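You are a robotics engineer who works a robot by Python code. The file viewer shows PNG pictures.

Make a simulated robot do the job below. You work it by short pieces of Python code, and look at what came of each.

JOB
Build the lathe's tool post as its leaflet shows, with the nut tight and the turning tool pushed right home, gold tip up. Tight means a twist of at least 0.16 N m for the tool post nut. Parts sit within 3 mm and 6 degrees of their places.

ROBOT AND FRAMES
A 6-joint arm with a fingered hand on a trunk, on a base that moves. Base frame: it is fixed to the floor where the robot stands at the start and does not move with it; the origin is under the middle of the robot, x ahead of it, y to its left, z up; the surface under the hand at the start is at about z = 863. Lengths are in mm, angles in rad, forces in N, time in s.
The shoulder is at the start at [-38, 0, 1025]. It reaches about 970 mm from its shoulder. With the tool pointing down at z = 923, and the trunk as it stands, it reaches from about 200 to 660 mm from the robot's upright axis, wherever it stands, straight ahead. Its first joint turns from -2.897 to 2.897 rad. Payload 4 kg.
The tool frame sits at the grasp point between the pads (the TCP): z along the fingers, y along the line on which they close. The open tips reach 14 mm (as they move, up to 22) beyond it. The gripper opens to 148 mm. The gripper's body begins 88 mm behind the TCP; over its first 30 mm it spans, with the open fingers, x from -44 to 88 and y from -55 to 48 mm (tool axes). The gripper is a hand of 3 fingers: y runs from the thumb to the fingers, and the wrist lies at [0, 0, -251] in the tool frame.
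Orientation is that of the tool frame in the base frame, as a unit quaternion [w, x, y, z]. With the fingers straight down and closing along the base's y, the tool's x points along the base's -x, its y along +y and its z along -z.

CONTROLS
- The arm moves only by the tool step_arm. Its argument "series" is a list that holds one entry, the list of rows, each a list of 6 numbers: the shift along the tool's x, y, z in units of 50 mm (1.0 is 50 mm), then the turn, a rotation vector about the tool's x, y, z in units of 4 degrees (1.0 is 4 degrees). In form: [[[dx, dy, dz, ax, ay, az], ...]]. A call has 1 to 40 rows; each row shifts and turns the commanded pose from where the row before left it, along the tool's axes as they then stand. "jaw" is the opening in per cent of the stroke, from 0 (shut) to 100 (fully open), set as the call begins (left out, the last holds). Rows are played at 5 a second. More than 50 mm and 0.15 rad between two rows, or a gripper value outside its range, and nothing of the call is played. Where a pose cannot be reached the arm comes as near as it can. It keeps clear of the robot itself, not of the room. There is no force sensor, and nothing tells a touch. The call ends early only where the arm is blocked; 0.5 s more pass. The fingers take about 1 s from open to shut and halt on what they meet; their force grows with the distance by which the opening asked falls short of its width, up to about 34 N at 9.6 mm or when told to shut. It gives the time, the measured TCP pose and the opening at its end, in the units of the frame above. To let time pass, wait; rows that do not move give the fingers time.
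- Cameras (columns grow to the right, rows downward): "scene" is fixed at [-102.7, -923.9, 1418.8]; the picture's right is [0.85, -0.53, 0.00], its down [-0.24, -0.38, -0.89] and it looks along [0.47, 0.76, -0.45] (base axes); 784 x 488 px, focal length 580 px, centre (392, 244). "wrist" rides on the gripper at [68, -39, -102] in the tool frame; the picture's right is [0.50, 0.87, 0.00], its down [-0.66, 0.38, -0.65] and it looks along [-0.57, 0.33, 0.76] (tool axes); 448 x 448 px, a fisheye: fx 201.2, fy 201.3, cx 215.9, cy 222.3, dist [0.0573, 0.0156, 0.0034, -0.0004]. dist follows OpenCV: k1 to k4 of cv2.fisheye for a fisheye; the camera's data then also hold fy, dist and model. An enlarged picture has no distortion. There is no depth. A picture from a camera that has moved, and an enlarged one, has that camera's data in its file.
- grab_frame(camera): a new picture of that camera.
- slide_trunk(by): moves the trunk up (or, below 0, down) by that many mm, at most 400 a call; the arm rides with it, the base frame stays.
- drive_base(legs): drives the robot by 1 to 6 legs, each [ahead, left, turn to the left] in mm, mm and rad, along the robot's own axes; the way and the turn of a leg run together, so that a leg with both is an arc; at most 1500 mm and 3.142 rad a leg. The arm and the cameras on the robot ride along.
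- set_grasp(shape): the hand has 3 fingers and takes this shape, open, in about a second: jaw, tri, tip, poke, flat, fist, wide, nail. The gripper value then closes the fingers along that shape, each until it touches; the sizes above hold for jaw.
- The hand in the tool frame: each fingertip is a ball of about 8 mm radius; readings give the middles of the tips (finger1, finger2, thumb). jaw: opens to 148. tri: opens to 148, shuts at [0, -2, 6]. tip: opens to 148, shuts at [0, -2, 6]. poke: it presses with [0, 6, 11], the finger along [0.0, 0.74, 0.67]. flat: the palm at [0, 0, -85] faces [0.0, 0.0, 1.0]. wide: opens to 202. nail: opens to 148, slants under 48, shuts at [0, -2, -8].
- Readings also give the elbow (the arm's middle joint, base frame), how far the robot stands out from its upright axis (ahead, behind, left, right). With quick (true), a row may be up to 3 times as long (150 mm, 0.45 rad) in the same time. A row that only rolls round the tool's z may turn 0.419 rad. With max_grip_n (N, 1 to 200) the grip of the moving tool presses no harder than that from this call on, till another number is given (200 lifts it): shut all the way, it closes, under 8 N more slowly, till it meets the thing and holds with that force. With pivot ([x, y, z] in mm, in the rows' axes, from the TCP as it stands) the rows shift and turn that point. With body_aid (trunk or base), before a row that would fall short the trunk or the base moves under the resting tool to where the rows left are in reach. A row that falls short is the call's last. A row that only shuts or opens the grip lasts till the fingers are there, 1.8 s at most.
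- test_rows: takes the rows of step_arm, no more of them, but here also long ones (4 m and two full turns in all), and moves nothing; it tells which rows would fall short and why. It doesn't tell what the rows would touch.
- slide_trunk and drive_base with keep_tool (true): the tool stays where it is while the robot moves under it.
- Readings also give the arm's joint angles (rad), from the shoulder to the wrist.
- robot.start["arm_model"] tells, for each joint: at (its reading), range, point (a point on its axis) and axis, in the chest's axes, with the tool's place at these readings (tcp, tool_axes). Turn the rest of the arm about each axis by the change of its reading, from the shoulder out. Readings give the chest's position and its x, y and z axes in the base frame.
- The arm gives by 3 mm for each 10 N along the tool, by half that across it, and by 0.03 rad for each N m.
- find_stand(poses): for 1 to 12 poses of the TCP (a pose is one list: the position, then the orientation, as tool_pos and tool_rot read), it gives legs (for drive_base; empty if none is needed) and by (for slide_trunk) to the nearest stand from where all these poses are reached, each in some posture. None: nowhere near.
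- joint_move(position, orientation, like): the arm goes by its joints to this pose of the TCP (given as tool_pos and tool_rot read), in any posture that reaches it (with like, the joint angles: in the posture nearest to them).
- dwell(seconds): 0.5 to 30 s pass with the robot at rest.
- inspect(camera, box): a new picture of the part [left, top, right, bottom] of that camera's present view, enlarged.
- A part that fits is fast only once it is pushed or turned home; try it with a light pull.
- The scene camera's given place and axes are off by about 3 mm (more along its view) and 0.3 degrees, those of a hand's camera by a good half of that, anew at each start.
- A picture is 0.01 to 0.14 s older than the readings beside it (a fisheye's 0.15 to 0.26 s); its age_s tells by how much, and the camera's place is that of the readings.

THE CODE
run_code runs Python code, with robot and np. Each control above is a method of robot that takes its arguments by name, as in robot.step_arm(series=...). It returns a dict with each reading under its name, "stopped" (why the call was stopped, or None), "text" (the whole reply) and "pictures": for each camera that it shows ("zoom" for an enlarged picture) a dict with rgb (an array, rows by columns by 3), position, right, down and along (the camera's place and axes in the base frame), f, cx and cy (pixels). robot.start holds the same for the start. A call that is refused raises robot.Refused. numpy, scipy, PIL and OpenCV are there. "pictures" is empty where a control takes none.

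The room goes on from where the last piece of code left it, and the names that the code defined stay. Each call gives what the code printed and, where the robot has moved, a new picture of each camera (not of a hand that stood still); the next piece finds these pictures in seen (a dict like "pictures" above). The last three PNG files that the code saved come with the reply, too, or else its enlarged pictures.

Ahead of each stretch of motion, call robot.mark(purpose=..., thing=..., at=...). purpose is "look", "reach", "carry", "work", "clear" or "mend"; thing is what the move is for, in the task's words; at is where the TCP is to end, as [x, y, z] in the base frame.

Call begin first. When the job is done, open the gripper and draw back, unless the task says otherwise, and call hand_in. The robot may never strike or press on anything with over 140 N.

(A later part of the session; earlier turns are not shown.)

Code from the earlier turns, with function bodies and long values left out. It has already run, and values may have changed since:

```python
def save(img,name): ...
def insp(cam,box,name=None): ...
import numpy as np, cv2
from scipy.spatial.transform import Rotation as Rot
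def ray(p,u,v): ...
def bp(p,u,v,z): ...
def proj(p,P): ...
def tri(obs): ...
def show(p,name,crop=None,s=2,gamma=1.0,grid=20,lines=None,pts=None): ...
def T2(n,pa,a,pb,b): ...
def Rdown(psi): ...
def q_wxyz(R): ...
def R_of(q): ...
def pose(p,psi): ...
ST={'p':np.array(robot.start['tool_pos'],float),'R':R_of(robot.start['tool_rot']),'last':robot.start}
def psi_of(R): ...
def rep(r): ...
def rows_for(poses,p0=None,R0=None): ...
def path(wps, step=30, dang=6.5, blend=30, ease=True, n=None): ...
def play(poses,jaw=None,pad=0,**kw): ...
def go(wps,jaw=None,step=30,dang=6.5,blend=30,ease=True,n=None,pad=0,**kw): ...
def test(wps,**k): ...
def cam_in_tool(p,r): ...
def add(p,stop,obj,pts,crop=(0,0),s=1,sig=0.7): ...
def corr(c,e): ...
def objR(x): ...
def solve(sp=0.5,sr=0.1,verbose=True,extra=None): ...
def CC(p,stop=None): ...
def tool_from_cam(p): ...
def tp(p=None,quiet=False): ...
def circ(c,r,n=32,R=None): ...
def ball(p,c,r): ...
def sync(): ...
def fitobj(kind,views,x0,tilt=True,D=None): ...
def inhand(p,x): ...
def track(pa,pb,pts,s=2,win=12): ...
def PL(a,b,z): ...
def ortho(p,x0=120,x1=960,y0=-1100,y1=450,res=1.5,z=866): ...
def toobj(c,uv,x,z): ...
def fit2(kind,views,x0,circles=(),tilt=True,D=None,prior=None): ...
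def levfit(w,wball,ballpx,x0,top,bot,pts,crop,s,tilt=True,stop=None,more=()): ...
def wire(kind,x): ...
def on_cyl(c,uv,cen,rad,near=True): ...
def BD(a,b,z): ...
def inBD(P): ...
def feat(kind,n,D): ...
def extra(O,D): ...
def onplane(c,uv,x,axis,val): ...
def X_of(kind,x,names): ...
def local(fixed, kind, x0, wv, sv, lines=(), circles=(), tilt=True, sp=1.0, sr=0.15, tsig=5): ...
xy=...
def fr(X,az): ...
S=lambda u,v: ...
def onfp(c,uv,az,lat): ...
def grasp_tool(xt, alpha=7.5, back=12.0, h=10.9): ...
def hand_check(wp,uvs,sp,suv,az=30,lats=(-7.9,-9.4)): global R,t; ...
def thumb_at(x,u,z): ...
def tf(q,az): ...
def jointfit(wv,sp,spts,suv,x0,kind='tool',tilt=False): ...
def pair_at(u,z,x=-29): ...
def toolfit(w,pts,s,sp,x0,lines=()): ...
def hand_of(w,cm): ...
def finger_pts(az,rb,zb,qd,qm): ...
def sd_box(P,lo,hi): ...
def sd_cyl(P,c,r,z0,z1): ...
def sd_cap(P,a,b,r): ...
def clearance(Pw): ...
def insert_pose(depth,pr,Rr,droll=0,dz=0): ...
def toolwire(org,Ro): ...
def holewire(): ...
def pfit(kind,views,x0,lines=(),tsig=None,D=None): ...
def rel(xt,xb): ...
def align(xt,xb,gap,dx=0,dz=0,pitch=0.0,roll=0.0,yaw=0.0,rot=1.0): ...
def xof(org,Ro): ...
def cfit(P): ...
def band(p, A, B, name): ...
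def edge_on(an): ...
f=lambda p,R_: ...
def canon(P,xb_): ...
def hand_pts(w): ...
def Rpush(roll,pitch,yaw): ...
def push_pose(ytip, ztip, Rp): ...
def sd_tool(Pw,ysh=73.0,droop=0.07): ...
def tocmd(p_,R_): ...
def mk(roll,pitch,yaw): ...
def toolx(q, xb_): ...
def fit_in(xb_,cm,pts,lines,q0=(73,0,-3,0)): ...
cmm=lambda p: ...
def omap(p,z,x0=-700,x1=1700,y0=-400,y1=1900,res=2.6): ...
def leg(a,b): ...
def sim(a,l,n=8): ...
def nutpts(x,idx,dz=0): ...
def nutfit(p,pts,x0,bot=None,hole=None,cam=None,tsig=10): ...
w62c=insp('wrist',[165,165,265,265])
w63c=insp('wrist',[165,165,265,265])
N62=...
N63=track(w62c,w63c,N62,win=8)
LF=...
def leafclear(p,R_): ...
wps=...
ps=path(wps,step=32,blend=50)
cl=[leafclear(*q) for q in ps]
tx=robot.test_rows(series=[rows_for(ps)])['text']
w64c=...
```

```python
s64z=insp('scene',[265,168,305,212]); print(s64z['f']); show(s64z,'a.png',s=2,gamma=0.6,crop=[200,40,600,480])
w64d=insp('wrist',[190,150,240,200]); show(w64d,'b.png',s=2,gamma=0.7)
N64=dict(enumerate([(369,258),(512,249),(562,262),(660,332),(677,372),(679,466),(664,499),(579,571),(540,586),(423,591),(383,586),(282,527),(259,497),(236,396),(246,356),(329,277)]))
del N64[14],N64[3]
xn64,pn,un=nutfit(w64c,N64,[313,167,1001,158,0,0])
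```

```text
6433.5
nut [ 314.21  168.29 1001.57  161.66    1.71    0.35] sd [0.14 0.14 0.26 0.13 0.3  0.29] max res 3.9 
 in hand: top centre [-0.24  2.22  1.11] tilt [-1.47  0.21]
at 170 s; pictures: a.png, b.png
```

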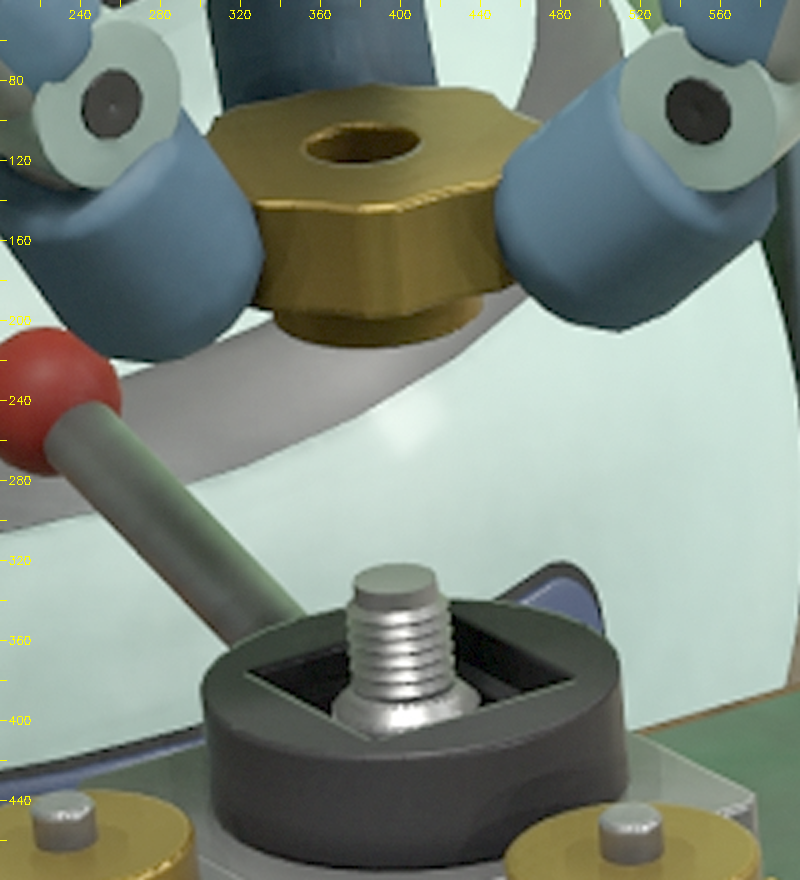

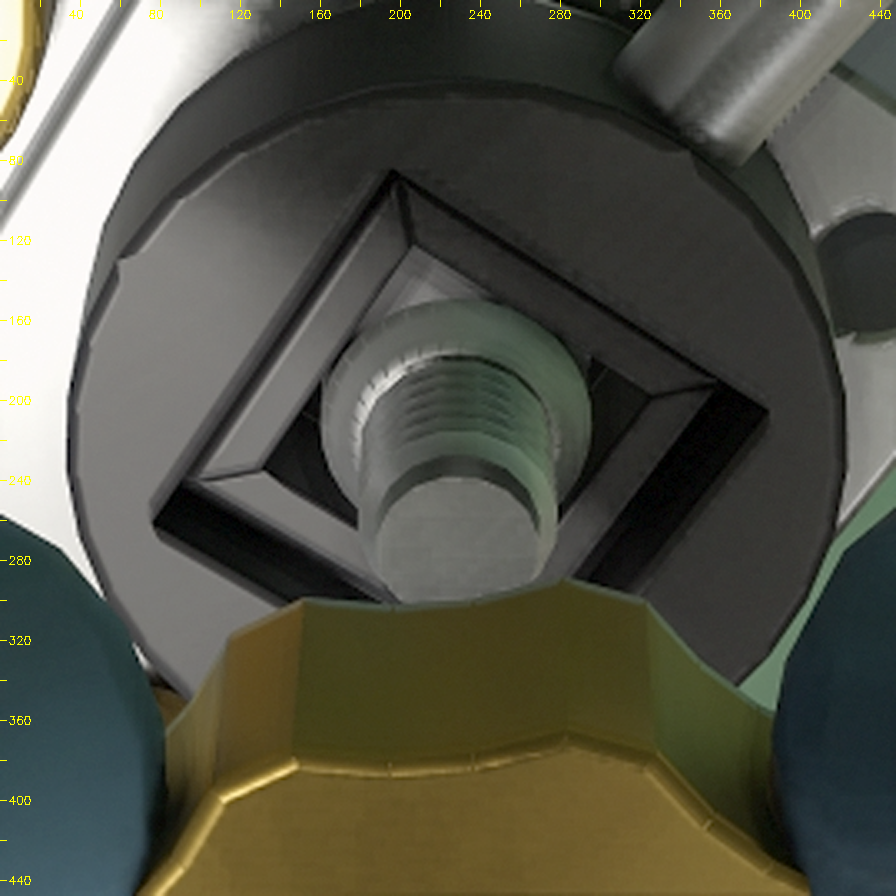

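```python
cs=CC(s64z,'S'); S=lambda u,v:(u/2+200,v/2+40)
nt,e1_=tri([(cs,*S(362,143)),(CC(w64c),461/2,429/2)]); st,e2_=tri([(cs,*S(394,580)),(CC(w64d),460/2,551/2)])
print('nut top',nt,e1_,'stud top',st,e2_)
# scene only: lateral offset of the nut's bottom from the stud's axis
def on_vert(uv,P):
    o,d=ray(cs,*uv); k=(P[:2]-o[:2])@d[:2]/(d[:2]@d[:2]); return o+k*d
stv=on_vert(S(394,580),st); rg=on_vert(S(412,678),st); nb=on_vert(S(378.5,310),nt); ntv=on_vert(S(362,143),nt)
lat=np.array([0.934,-0.357,0])
print('stud',stv,'ring',rg,'nut bottom',nb,'nut top',ntv,'lateral',[(round(float((q-stv)@lat),2)) for q in (rg,nb,ntv)])
# wrist only: stud top on its known height relative to the nut
t64,R64=tool_from_cam(w64c); print(t64)
for dz in (-0.7,0,0.7):
    zs=xn64[2]-(ntv[2]-stv[2])+dz; print(bp(CC(w64d),460/2,551/2,zs)-xn64[:3])
print('ring by wrist',[bp(CC(w64d),u/2,v/2,xn64[2]-(ntv[2]-rg[2])).round(1).tolist() for u,v in [(394,169),(769,411),(153,525)]])
```

```text
nut top [ 313.87  168.64 1001.72] [np.float64(0.18303927307703485), np.float64(0.1830392730772003)] stud top [313.54 168.27 957.83] [np.float64(0.26232239973533195), np.float64(0.262322399735302)]
stud [313.32 168.35 957.71] ring [314.15 168.04 947.5 ] nut bottom [314.18 168.52 985.04] nut top [ 314.01  168.59 1001.83] lateral [0.89, 0.75, 0.56]
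[ 312.    167.98 1002.66]
[  0.03  -0.53 -44.83]
[ -0.24  -0.25 -44.13]
[ -0.51   0.02 -43.43]
ring by wrist [[301.2, 176.8, 947.2], [323.8, 180.7, 947.2], [305.2, 154.1, 947.2]]
at 170 s; pictures: none, as the robot has not moved
```

```python
p0=ST['p'].copy(); R0=ST['R']
robot.mark(purpose='carry',thing='tool post nut',at=[312,167,973])
r=play([(p0+np.array(d),R0) for d in [(-0.3,-0.1,-6),(-0.6,-0.3,-14),(-0.7,-0.3,-20.5),(-0.7,-0.3,-24.3),(-0.7,-0.3,-26.3)]])
s65z=insp('scene',[265,176,305,220]); show(s65z,'a.png',s=2,gamma=0.6,crop=[200,40,600,480])
w65c=insp('wrist',[165,165,265,265]); show(w65c,'b.png',s=2,gamma=0.6)
```

```text
t 171.6 pos [312.1, 167.5, 976.6] psi -76.19 lean [0.21 0.27] w 30.7 stop None | cmd [312.3 166.7 976.7] -76.00
  tips [[20.5, 11.6, 4.6], [-19.1, 11.0, 4.7], [0.1, -20.8, 5.0]] J [0.419, 0.304, 0.0, 1.534, 0.087, 1.136, -2.112]
at 172 s; pictures: scene, wrist, a.png, b.png
```

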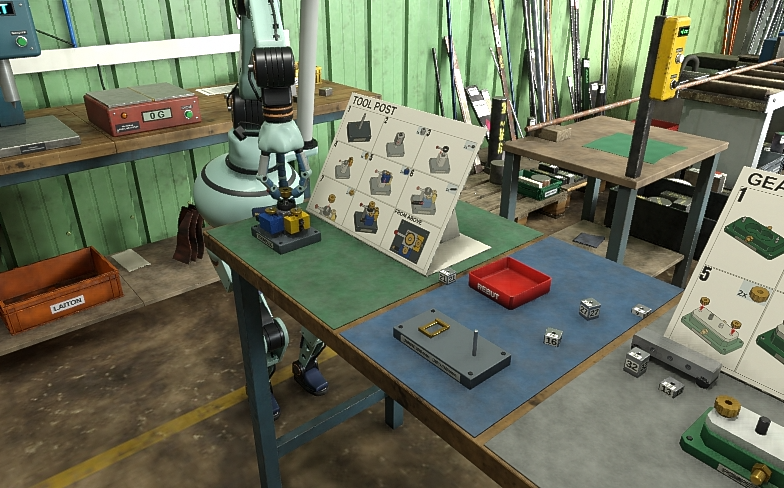

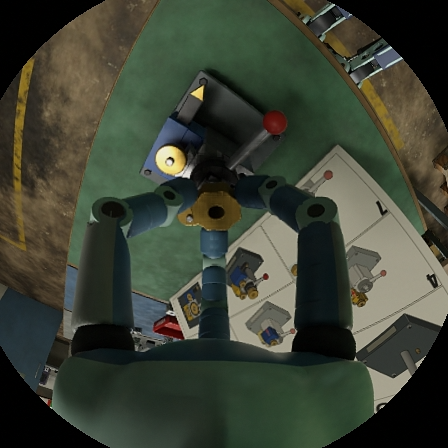

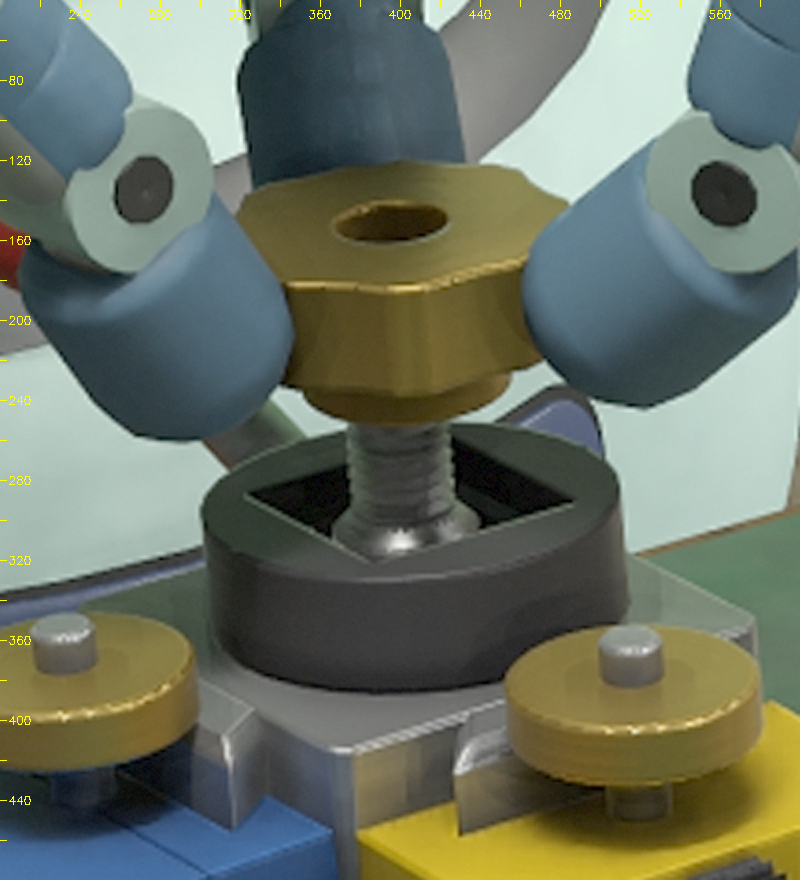

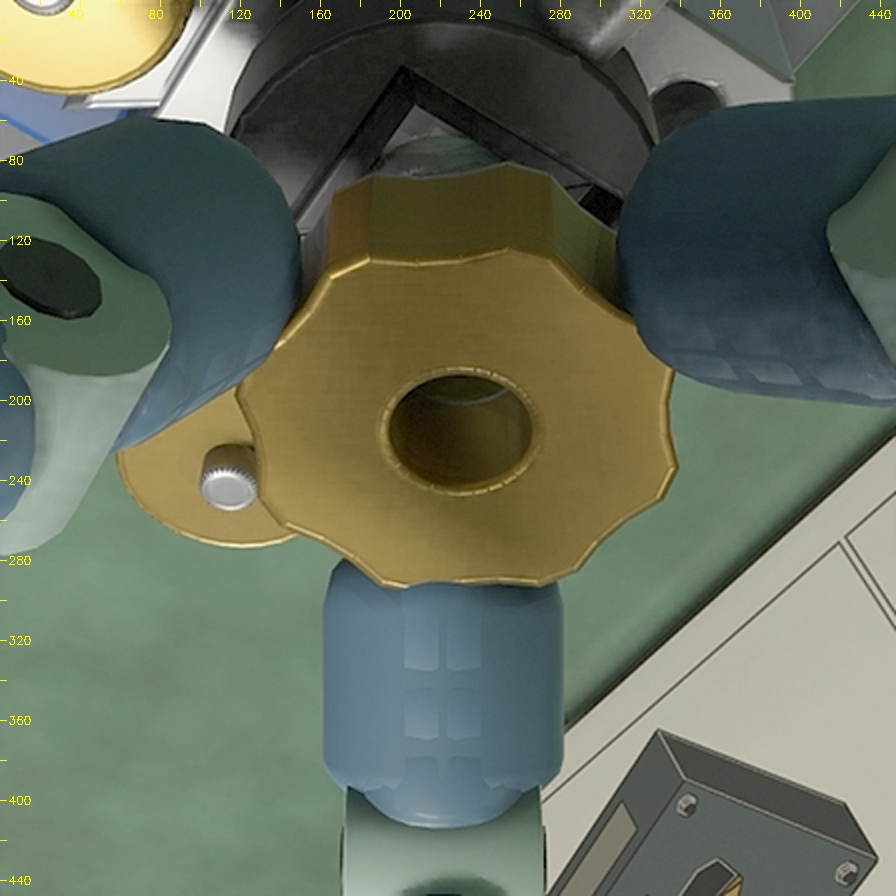

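```python
cs=CC(s65z,'S')
t65,R65=tool_from_cam(w65c); n65=R65.apply(pn)+t65
ntv=on_vert(S(390,221),st); nb=on_vert(S(407,387),st); print(ntv,nb,'lateral',(ntv-stv)@lat,(nb-stv)@lat)
c0=bp(CC(w64d),394/2,169/2,xn64[2]-(1001.83-947.5)); s0=bp(CC(w64d),460/2,551/2,xn64[2]-44.13)
c1=bp(CC(w65c),405/2,65/2,n65[2]-(ntv[2]-947.5)); s1=c1+s0-c0
print('nut top - stud (wrist)',n65-s1,'bottom',n65-16.8*R65.apply(un)-s1)
b1=bp(CC(w65c),229/2,489/2,n65[2]-(ntv[2]-X_of('yellow',xy,['screw'])[0][2])); print('yellow screw rel. stud',b1-s1,X_of('yellow',xy,['screw'])[0]-[312.9,167,958])
```

```text
[314.35 167.96 976.22] [314.58 167.87 959.21] lateral 1.10422070518601 1.3509539197297107
nut top - stud (wrist) [ 1.62  0.2  18.52] bottom [1.51 0.7  1.73]
yellow screw rel. stud [  6.01 -37.78 -11.76] [  5.57 -38.89 -12.06]
at 172 s; pictures: none, as the robot has not moved
```

```python
p0=ST['p'].copy(); R0=ST['R']
r=play([(p0+np.array(d),R0) for d in [(-1.5,-0.4,-0.3),(-1.6,-0.4,-1.8),(-1.6,-0.4,-3.4),(-1.6,-0.4,-5)]])
s66z=insp('scene',[265,176,305,220]); show(s66z,'a.png',s=2,gamma=0.6,crop=[200,40,600,480])
w66c=insp('wrist',[165,165,265,265]); show(w66c,'b.png',s=2,gamma=0.6)
```

```text
t 172.6 pos [311.4, 166.8, 970.6] psi -76.19 lean [0.14 0.18] w 30.6 stop None | cmd [310.7 166.3 971.7] -76.00
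  tips [[20.5, 11.6, 4.6], [-19.1, 11.0, 4.7], [0.1, -20.8, 5.0]] J [0.421, 0.311, 0.0, 1.538, 0.087, 1.126, -2.117]
at 173 s; pictures: scene, wrist, a.png, b.png
```

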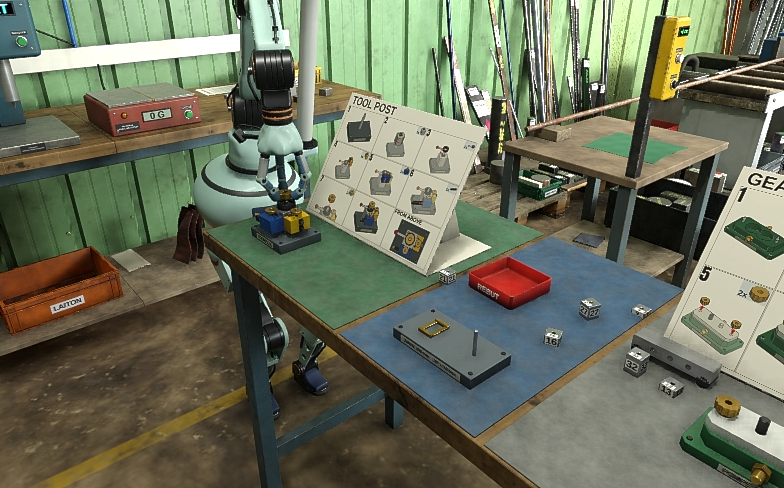

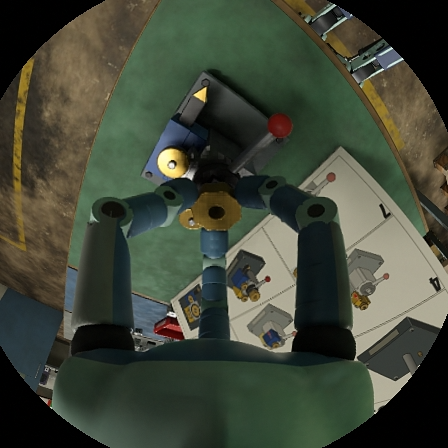

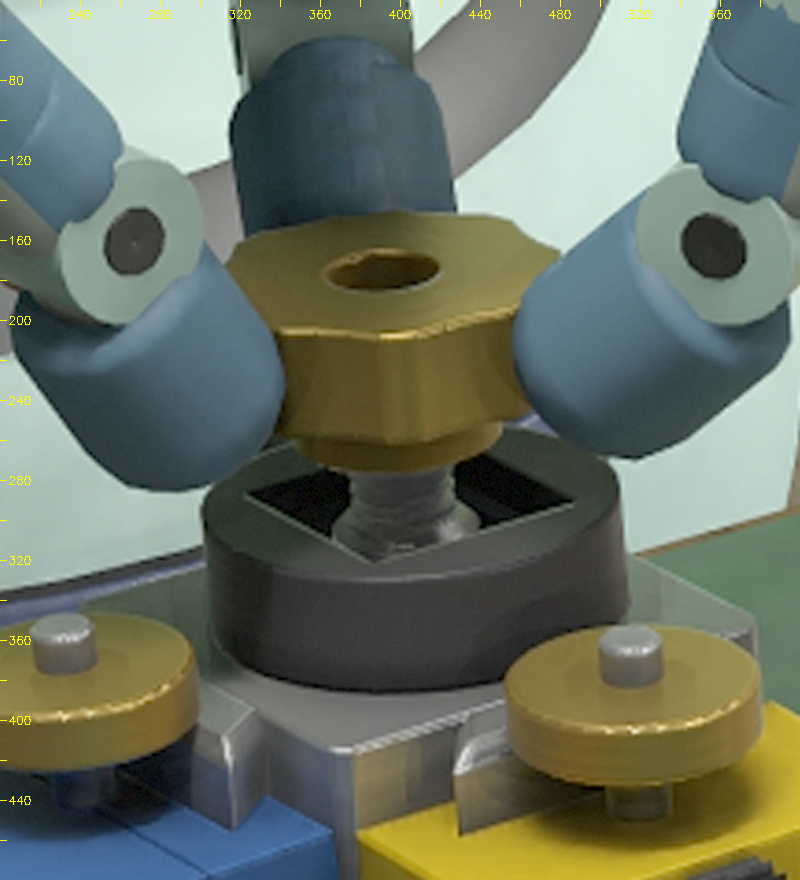

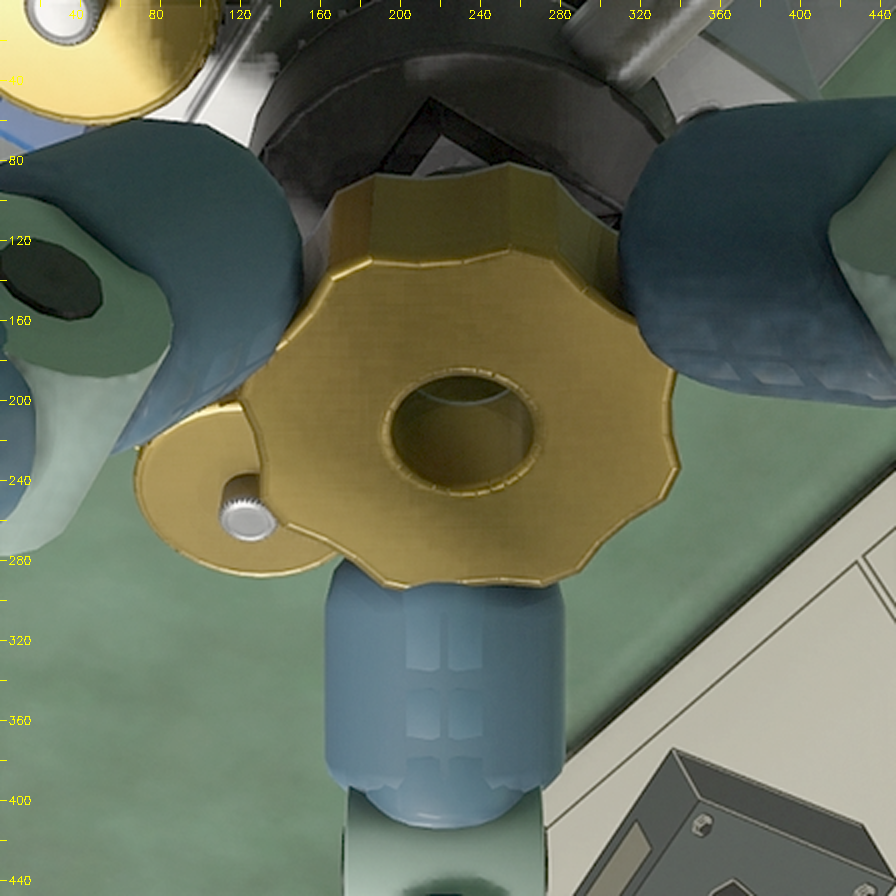

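```python
def nutz(name='a.png'):
    s_=insp('scene',[265,176,305,220]); show(s_,name,s=2,gamma=0.6,crop=[200,40,600,480]); return s_
def shift(pa,pb,uv,hw=(40,14),rng=40):
    a=cv2.cvtColor(pa['rgb'],cv2.COLOR_RGB2GRAY).astype(np.float32); b=cv2.cvtColor(pb['rgb'],cv2.COLOR_RGB2GRAY).astype(np.float32)
    u,v=int(uv[0]),int(uv[1]); T=a[v-hw[1]:v+hw[1],u-hw[0]:u+hw[0]]; W=b[v-hw[1]-rng:v+hw[1]+rng,u-hw[0]-15:u+hw[0]+15]
    m=cv2.matchTemplate(W,T,cv2.TM_CCOEFF_NORMED); j,i=np.unravel_index(m.argmax(),m.shape)
    dy=0.5*(m[j-1,i]-m[j+1,i])/(m[j-1,i]-2*m[j,i]+m[j+1,i]) if 0<j<m.shape[0]-1 else 0
    return round((i-15)*0.197,2),round(-(j+dy-rng)*0.198,2),round(float(m.max()),2)
p0=ST['p'].copy(); R0=ST['R']
r=play([(p0+np.array(d),R0) for d in [(0,0,-1),(0,0,-2),(0,0,-3)]],pad=1)
s67z=nutz(); w67c=insp('wrist',[165,165,265,265]); show(w67c,'b.png',s=2,gamma=0.6)
print('nut',shift(s66z,s67z,S(383,270)),'joint',shift(s66z,s67z,S(714,246),(22,22)),shift(s66z,s67z,S(134,241),(22,22)))
print(np.array(track(w66c,w67c,{'h':(463,432)},win=50)['h'])-(463,432))
```

```text
t 173.5 pos [311.5, 167.0, 970.2] psi -76.19 lean [0.07 0.09] w 30.7 stop None | cmd [310.7 166.3 968.7] -76.00
  tips [[20.5, 11.6, 4.6], [-19.1, 11.0, 4.7], [0.1, -20.8, 5.0]] J [0.421, 0.311, 0.0, 1.539, 0.087, 1.122, -2.117]
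nut (np.float64(0.0), np.float64(-0.0), 1.0) joint (np.float64(0.0), np.float64(-0.47), 0.99) (np.float64(0.0), np.float64(-0.36), 0.99)
[0.78 6.71]
at 174 s; pictures: scene, wrist, a.png, b.png
```

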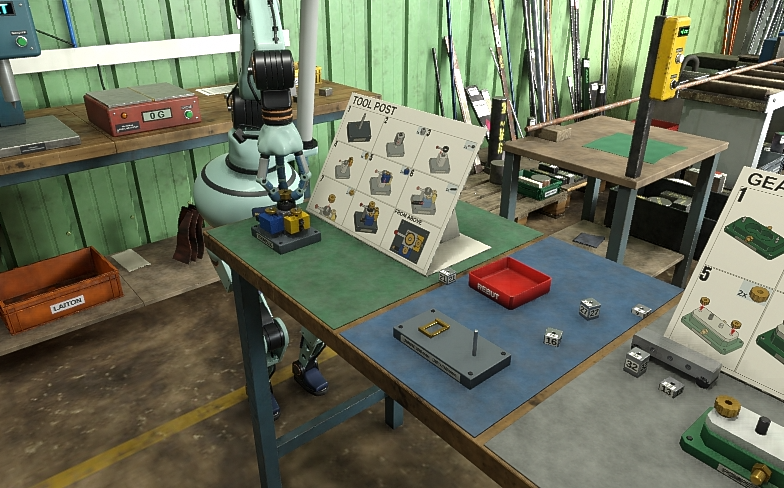

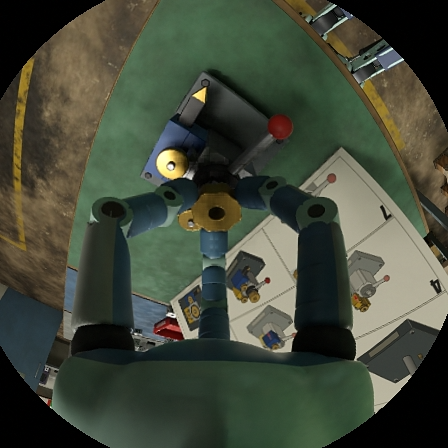

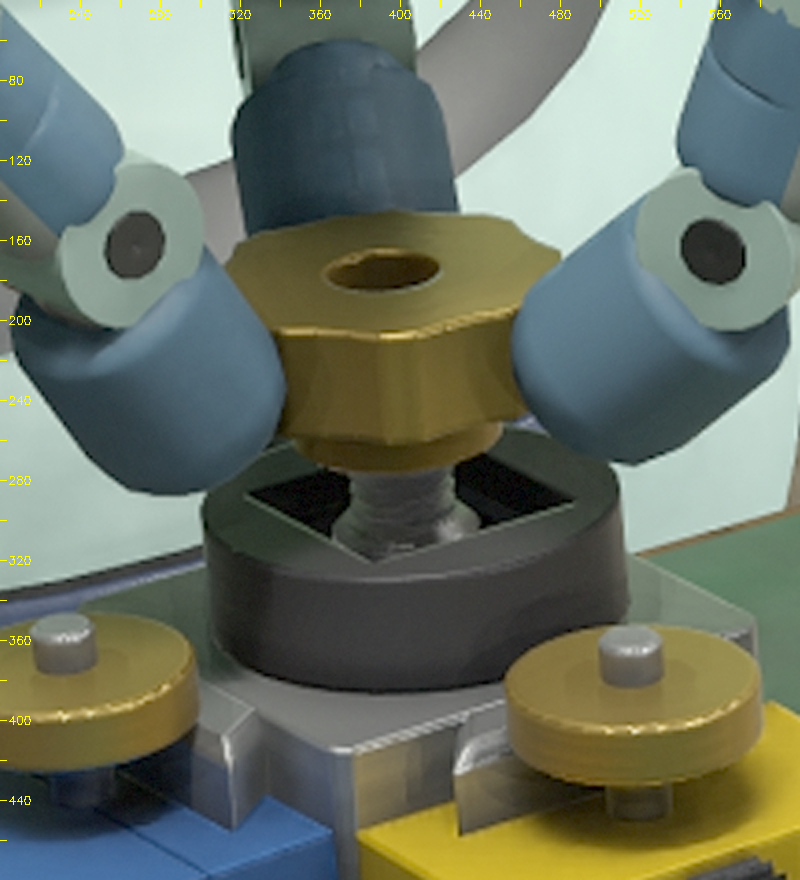

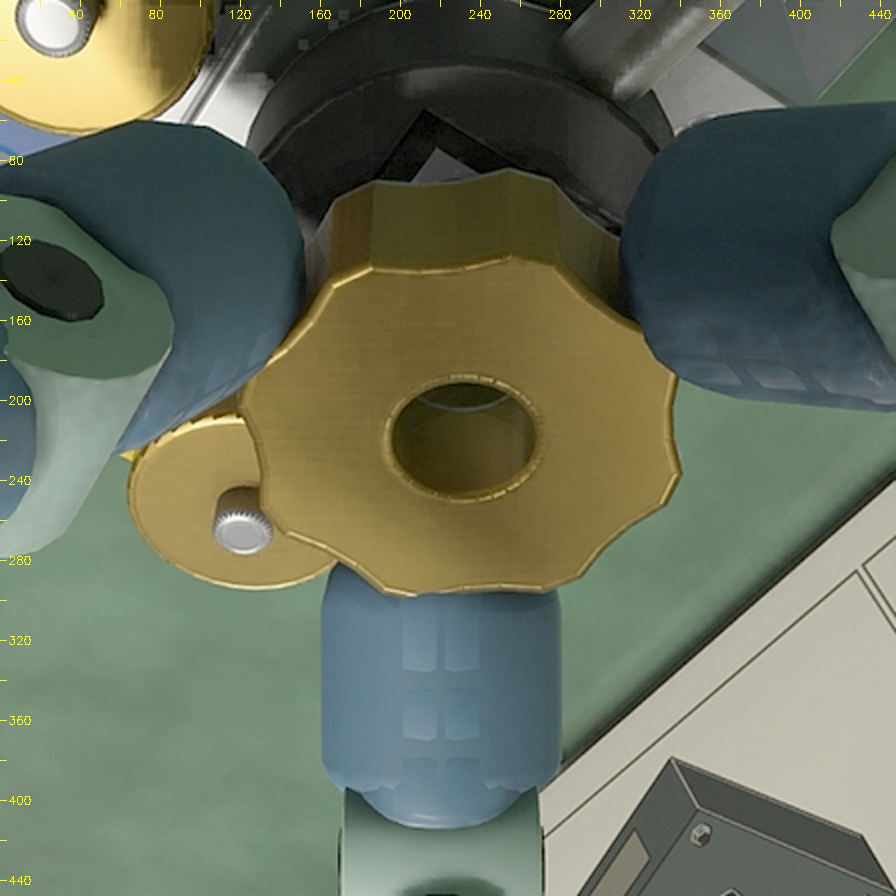

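```python
PV=np.array([-0.2,2.0,0.0])
def turn_poses(dpsi,dz,stepdeg=8.4,pv=PV,ease=True):
    p0=ST['p'].copy(); R0=ST['R']; C=p0+R0.apply(pv); n=int(np.ceil(abs(dpsi)/stepdeg))+(1 if ease else 0)
    v=np.ones(n)
    if ease: v[0]=v[-1]=0.5
    s=np.cumsum(v)/v.sum(); out=[]
    for k in s:
        Rk=Rot.from_euler('z',dpsi*k,degrees=True)*R0; out.append((C-Rk.apply(pv)+[0,0,dz*k],Rk))
    return out
robot.mark(purpose='work',thing='tool post nut',at=[311,167,965])
r=play(turn_poses(-120,0.3))
s68z=nutz(); w68c=insp('wrist',[165,165,265,265]); show(w68c,'b.png',s=2,gamma=0.6)
print('nut',shift(s67z,s68z,S(383,270),(36,14)))
```

```text
t 177.1 pos [312.8, 168.8, 969.7] psi 163.79 lean [0. 0.] w 31.4 stop None | cmd [313.43 168.46 969.  ] 164.00
  tips [[20.5, 11.6, 4.6], [-19.1, 11.0, 4.7], [0.0, -19.7, 4.6]] J [0.417, 0.302, 0.0, 1.555, 0.086, 1.112, -0.019]
nut (np.float64(0.2), np.float64(-0.43), 0.97)
at 177 s; pictures: scene, wrist, a.png, b.png
```

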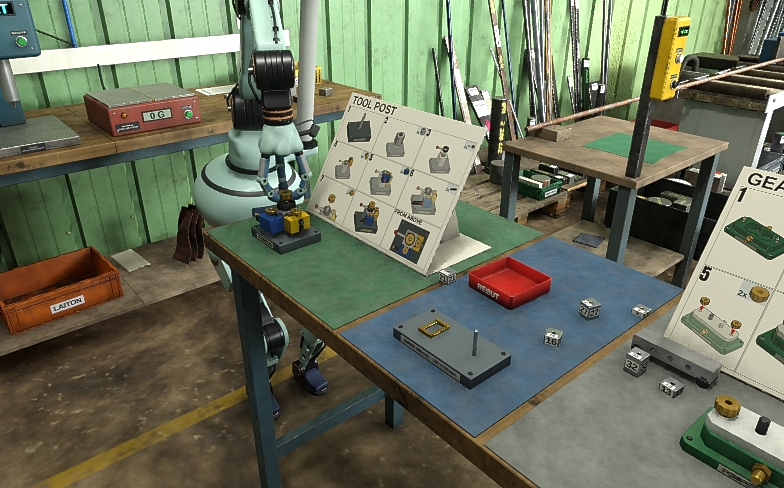

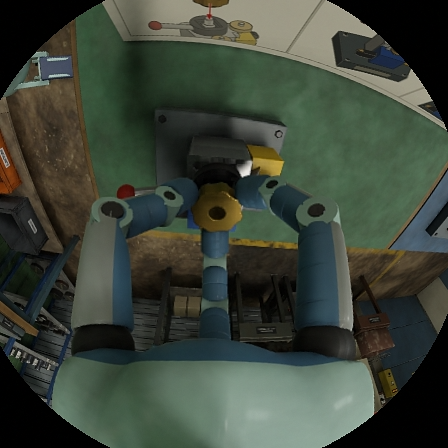

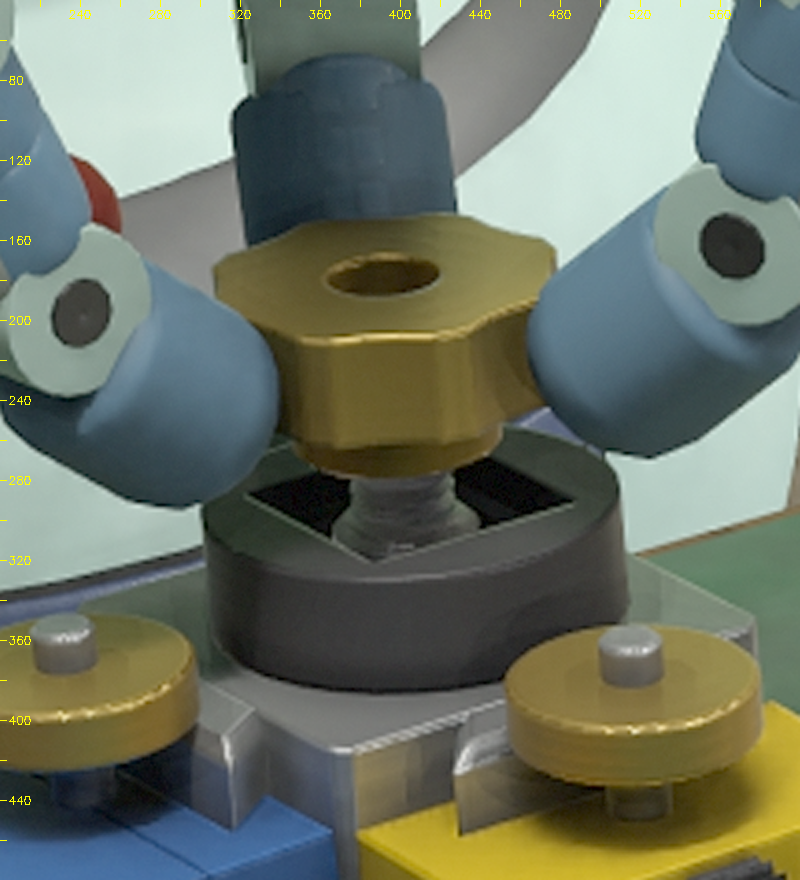

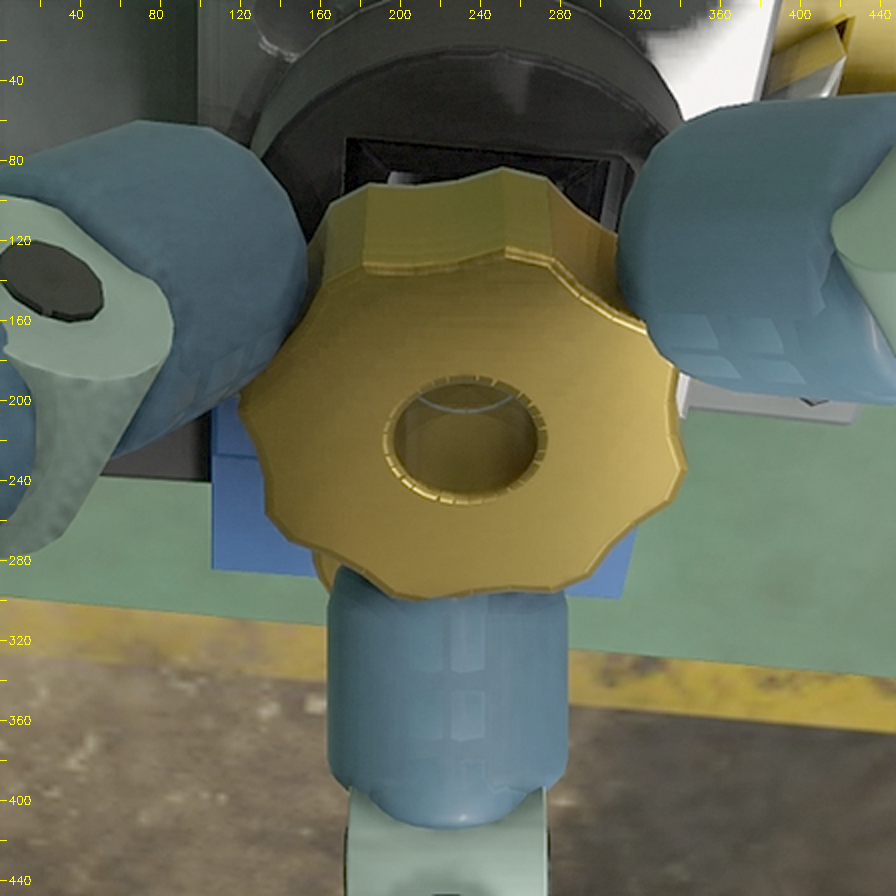

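```python
for w in (30,44):
    for z in (970,967,965,963,961):
        print(w,z,min(min(clearance(Rdown(ps_).apply(hand_pts(w))+[312.9,167,z]).values()) for ps_ in range(0,120,4)),end=' | ')
    print()
r=play(turn_poses(-166,-0.3))
s69z=nutz(); w69c=insp('wrist',[165,165,265,265]); show(w69c,'b.png',s=2,gamma=0.6)
print('nut',shift(s67z,s69z,S(383,270),(32,13)))
```

```text
30 970 5.1 | 30 967 2.2 | 30 965 0.3 | 30 963 -1.6 | 30 961 -3.4 | 
44 970 3.2 | 44 967 0.3 | 44 965 -1.6 | 44 963 -3.3 | 44 961 -3.7 | 
t 181.7 pos [312.7, 163.8, 968.1] psi -2.41 lean [ 0.11 -0.12] w 30.4 stop None | cmd [312.42 164.6  968.7 ] -2.00
  tips [[20.5, 11.6, 4.6], [-20.7, 11.9, 5.5], [0.0, -19.7, 4.6]] J [0.417, 0.311, 0.0, 1.543, 0.087, 1.115, 2.882]
nut (np.float64(-0.2), np.float64(-1.07), 0.52)
at 182 s; pictures: scene, wrist, a.png, b.png
```

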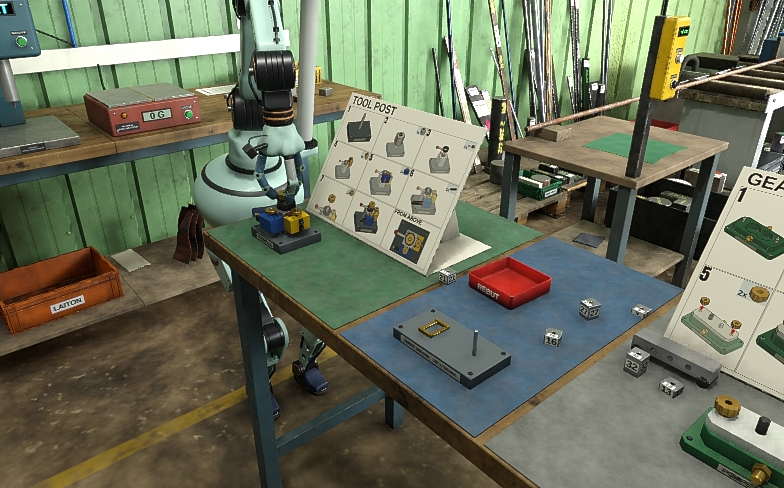

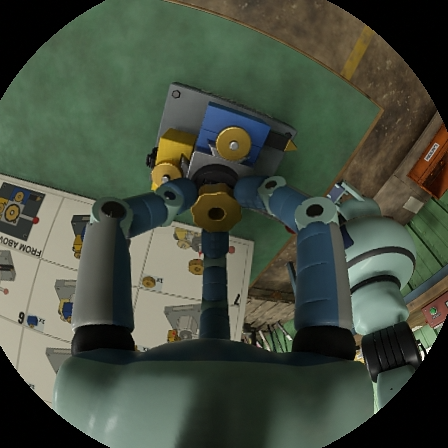

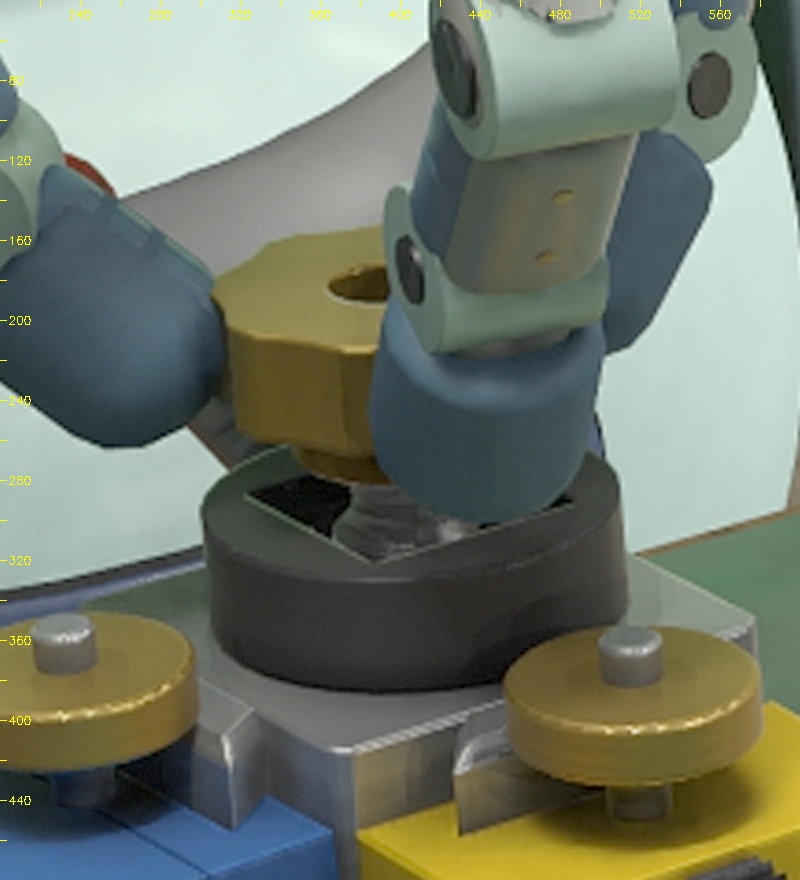

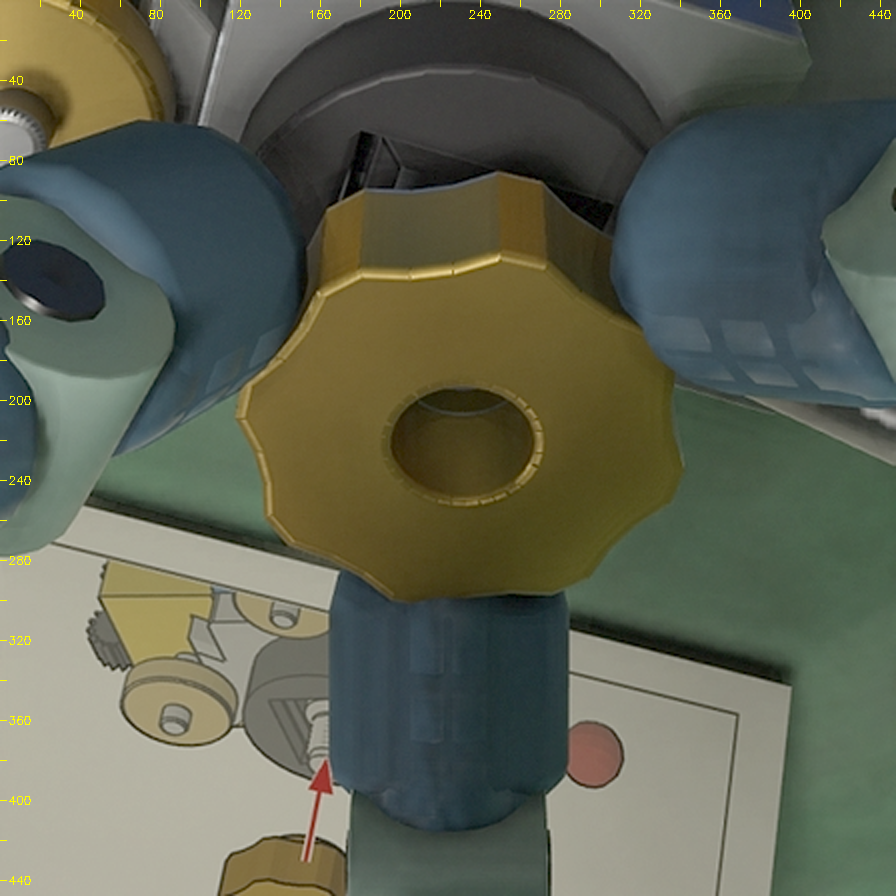

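```python
def roll_rows(deg,step=22):
    # deg>0: clockwise seen from above
    n=int(np.ceil(abs(deg)/step))+1; v=np.ones(n); v[0]=v[-1]=0.5; v=v/v.sum()*deg
    return [[0.0,0.0,0.0,0.0,0.0,float(d/4)] for d in v]
def roll(deg,jaw,first=(0,0,0),last=None,step=22,**kw):
    rows=[[float(x) for x in ST['R'].inv().apply(first)/50]+[0.0]*3]+roll_rows(deg,step)
    Rn=Rot.from_euler('z',-deg,degrees=True)*ST['R']; pn_=ST['p']+first
    if last is not None: rows.append([float(x) for x in Rn.inv().apply(last)/50]+[0.0]*3); pn_=pn_+last
    r=robot.step_arm(series=[rows],jaw=jaw,**kw); ST['p']=pn_; ST['R']=Rn; rep(r); return r
Cc=ST['p']+ST['R'].apply(PV); print(Cc,ST['R'].apply([0,0,1]))
robot.mark(purpose='work',thing='tool post nut',at=[float(Cc[0]),float(Cc[1]),969.0])
r=roll(-330,29,first=Cc-ST['p']+[0,0,0.3])
s70z=nutz(); w70c=insp('wrist',[165,165,265,265]); show(w70c,'b.png',s=2,gamma=0.6)
```

```text
[312.69 166.59 968.7 ] [ 0.  0. -1.]
t 185.7 pos [311.6, 167.6, 966.2] psi -31.94 lean [0.25 0.05] w 43.3 stop None | cmd [312.69 166.59 969.  ] -32.00
  tips [[24.9, 13.7, 6.5], [-25.2, 15.9, 6.1], [-0.5, -28.4, 5.3]] J [0.419, 0.311, 0.0, 1.55, 0.089, 1.112, -2.889]
at 186 s; pictures: scene, wrist, a.png, b.png
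```

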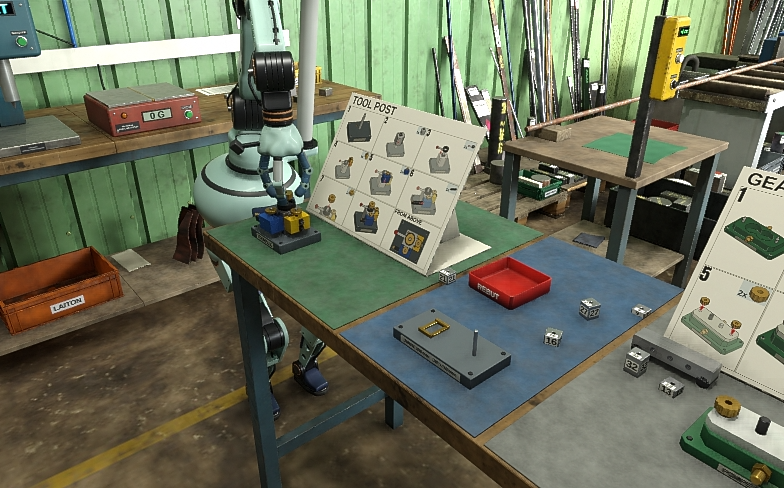

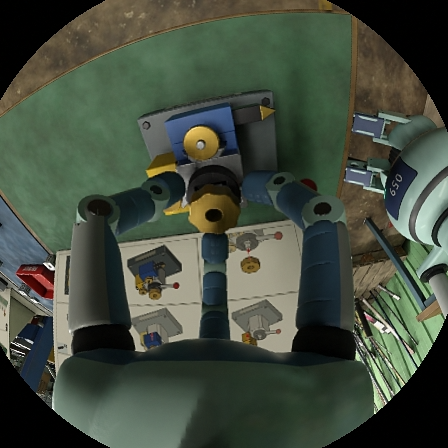

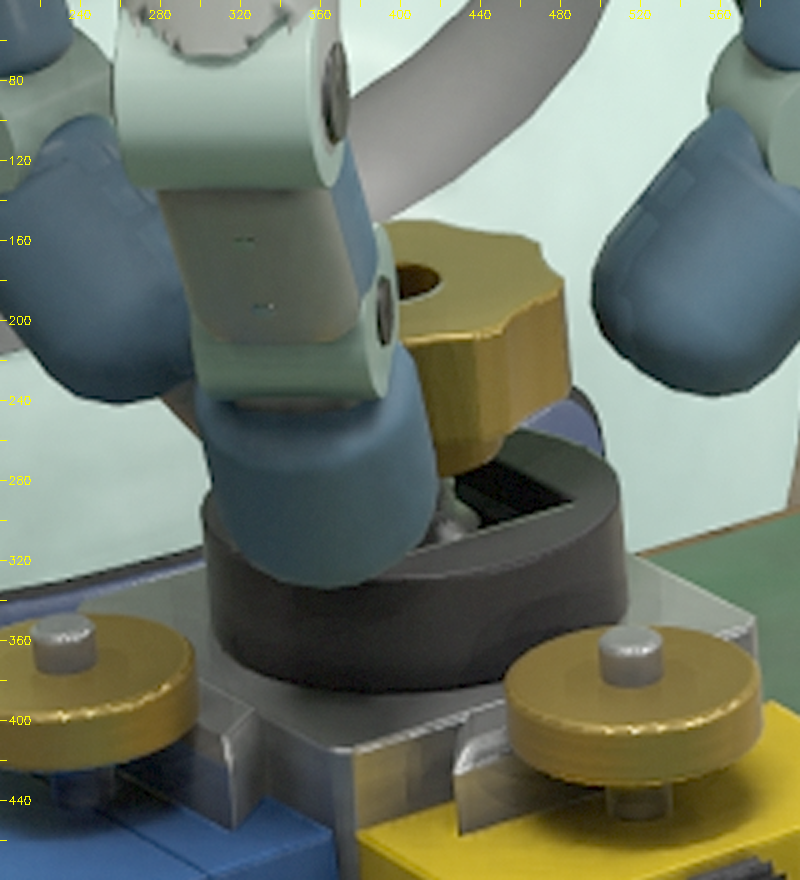

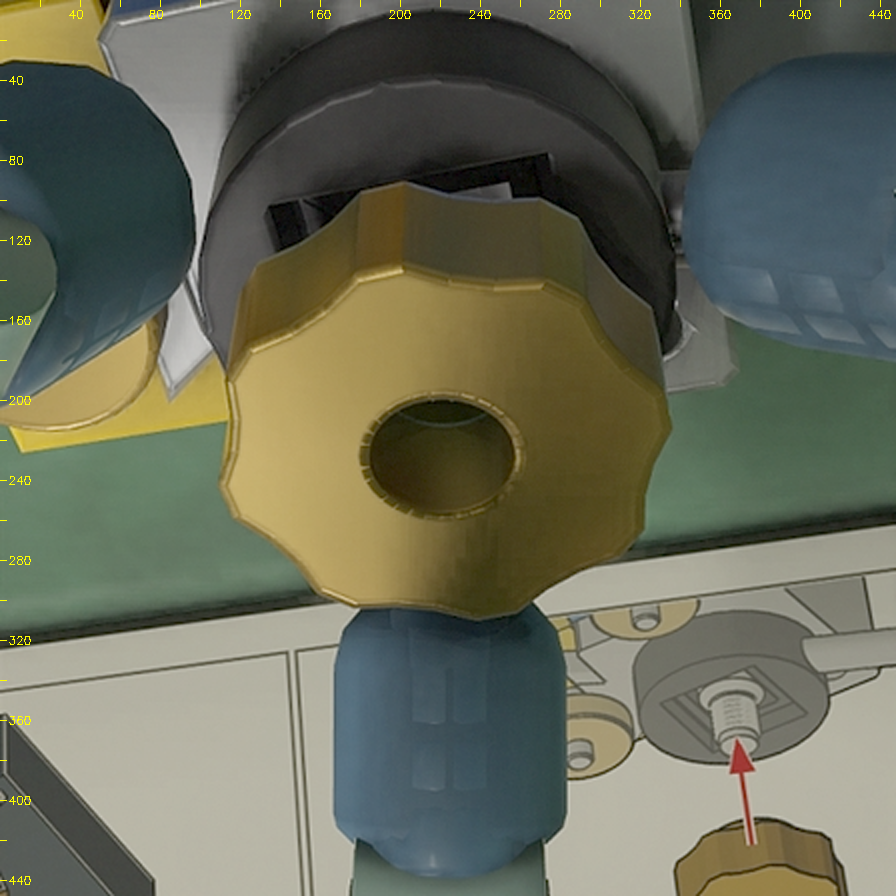

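```python
N69={0:(358,265),1:(498,250),2:(546,259),5:(683,464),6:(672,500),7:(590,577),9:(438,602),10:(394,600),11:(292,545),12:(268,516),13:(236,417),14:(245,377),15:(318,290)}
xn69,pn69,_=nutfit(w69c,N69,[313,168,970,-2+210+22+5,0,0])
N70={0:(406,264),1:(544,281),2:(586,296),3:(664,390),4:(672,428),5:(644,527),6:(618,556),7:(521,613),8:(480,620),9:(361,609),10:(324,594),11:(236,517),12:(219,485),13:(226,378),14:(249,342),15:(358,270)}
xn70,pn70,_=nutfit(w70c,N70,[313,168,970,-32+210+22-8,0,0])
print((xn70[3]-xn69[3]+22.5)%45-22.5)
```

```text
nut [314.56 168.4  969.18 239.03   0.42  -0.59] sd [0.19 0.09 0.26 0.13 0.31 0.32] max res 3.6 
 in hand: top centre [-0.56  2.53  0.82] tilt [ 0.48 -0.6 ]
nut [314.09 166.69 968.53 192.88   0.09  -1.67] sd [0.19 0.03 0.23 0.15 0.27 0.27] max res 3.3 
 in hand: top centre [-1.32  1.27 -0.81] tilt [ 1.17 -0.71]
-1.149747211856635
at 186 s; pictures: none, as the robot has not moved
```

```python
d=ST['R'].apply([-0.8,0.6,0])
r=robot.step_arm(series=[[[float(x) for x in ST['R'].inv().apply(d)/50]+[0.0]*3]],jaw=29) if False else None
r=roll(330,17,first=d,step=19,max_grip_n=8)
s71z=nutz(); w71c=insp('wrist',[165,165,265,265]); show(w71c,'b.png',s=2,gamma=0.6)
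print('nut',shift(s69z,s71z,S(340,290),(20,13)))
```

```text
t 190.0 pos [312.8, 166.0, 967.8] psi -2.29 lean [ 0.23 -0.  ] w 30.2 stop None | cmd [313.69 166.67 969.  ] -2.00
  tips [[19.8, 10.4, 6.6], [-19.8, 12.5, 5.7], [-0.3, -23.4, 5.3]] J [0.419, 0.309, 0.0, 1.553, 0.089, 1.11, 2.88]
nut (np.float64(0.0), np.float64(-1.23), 0.97)
at 190 s; pictures: scene, wrist, a.png, b.png
```

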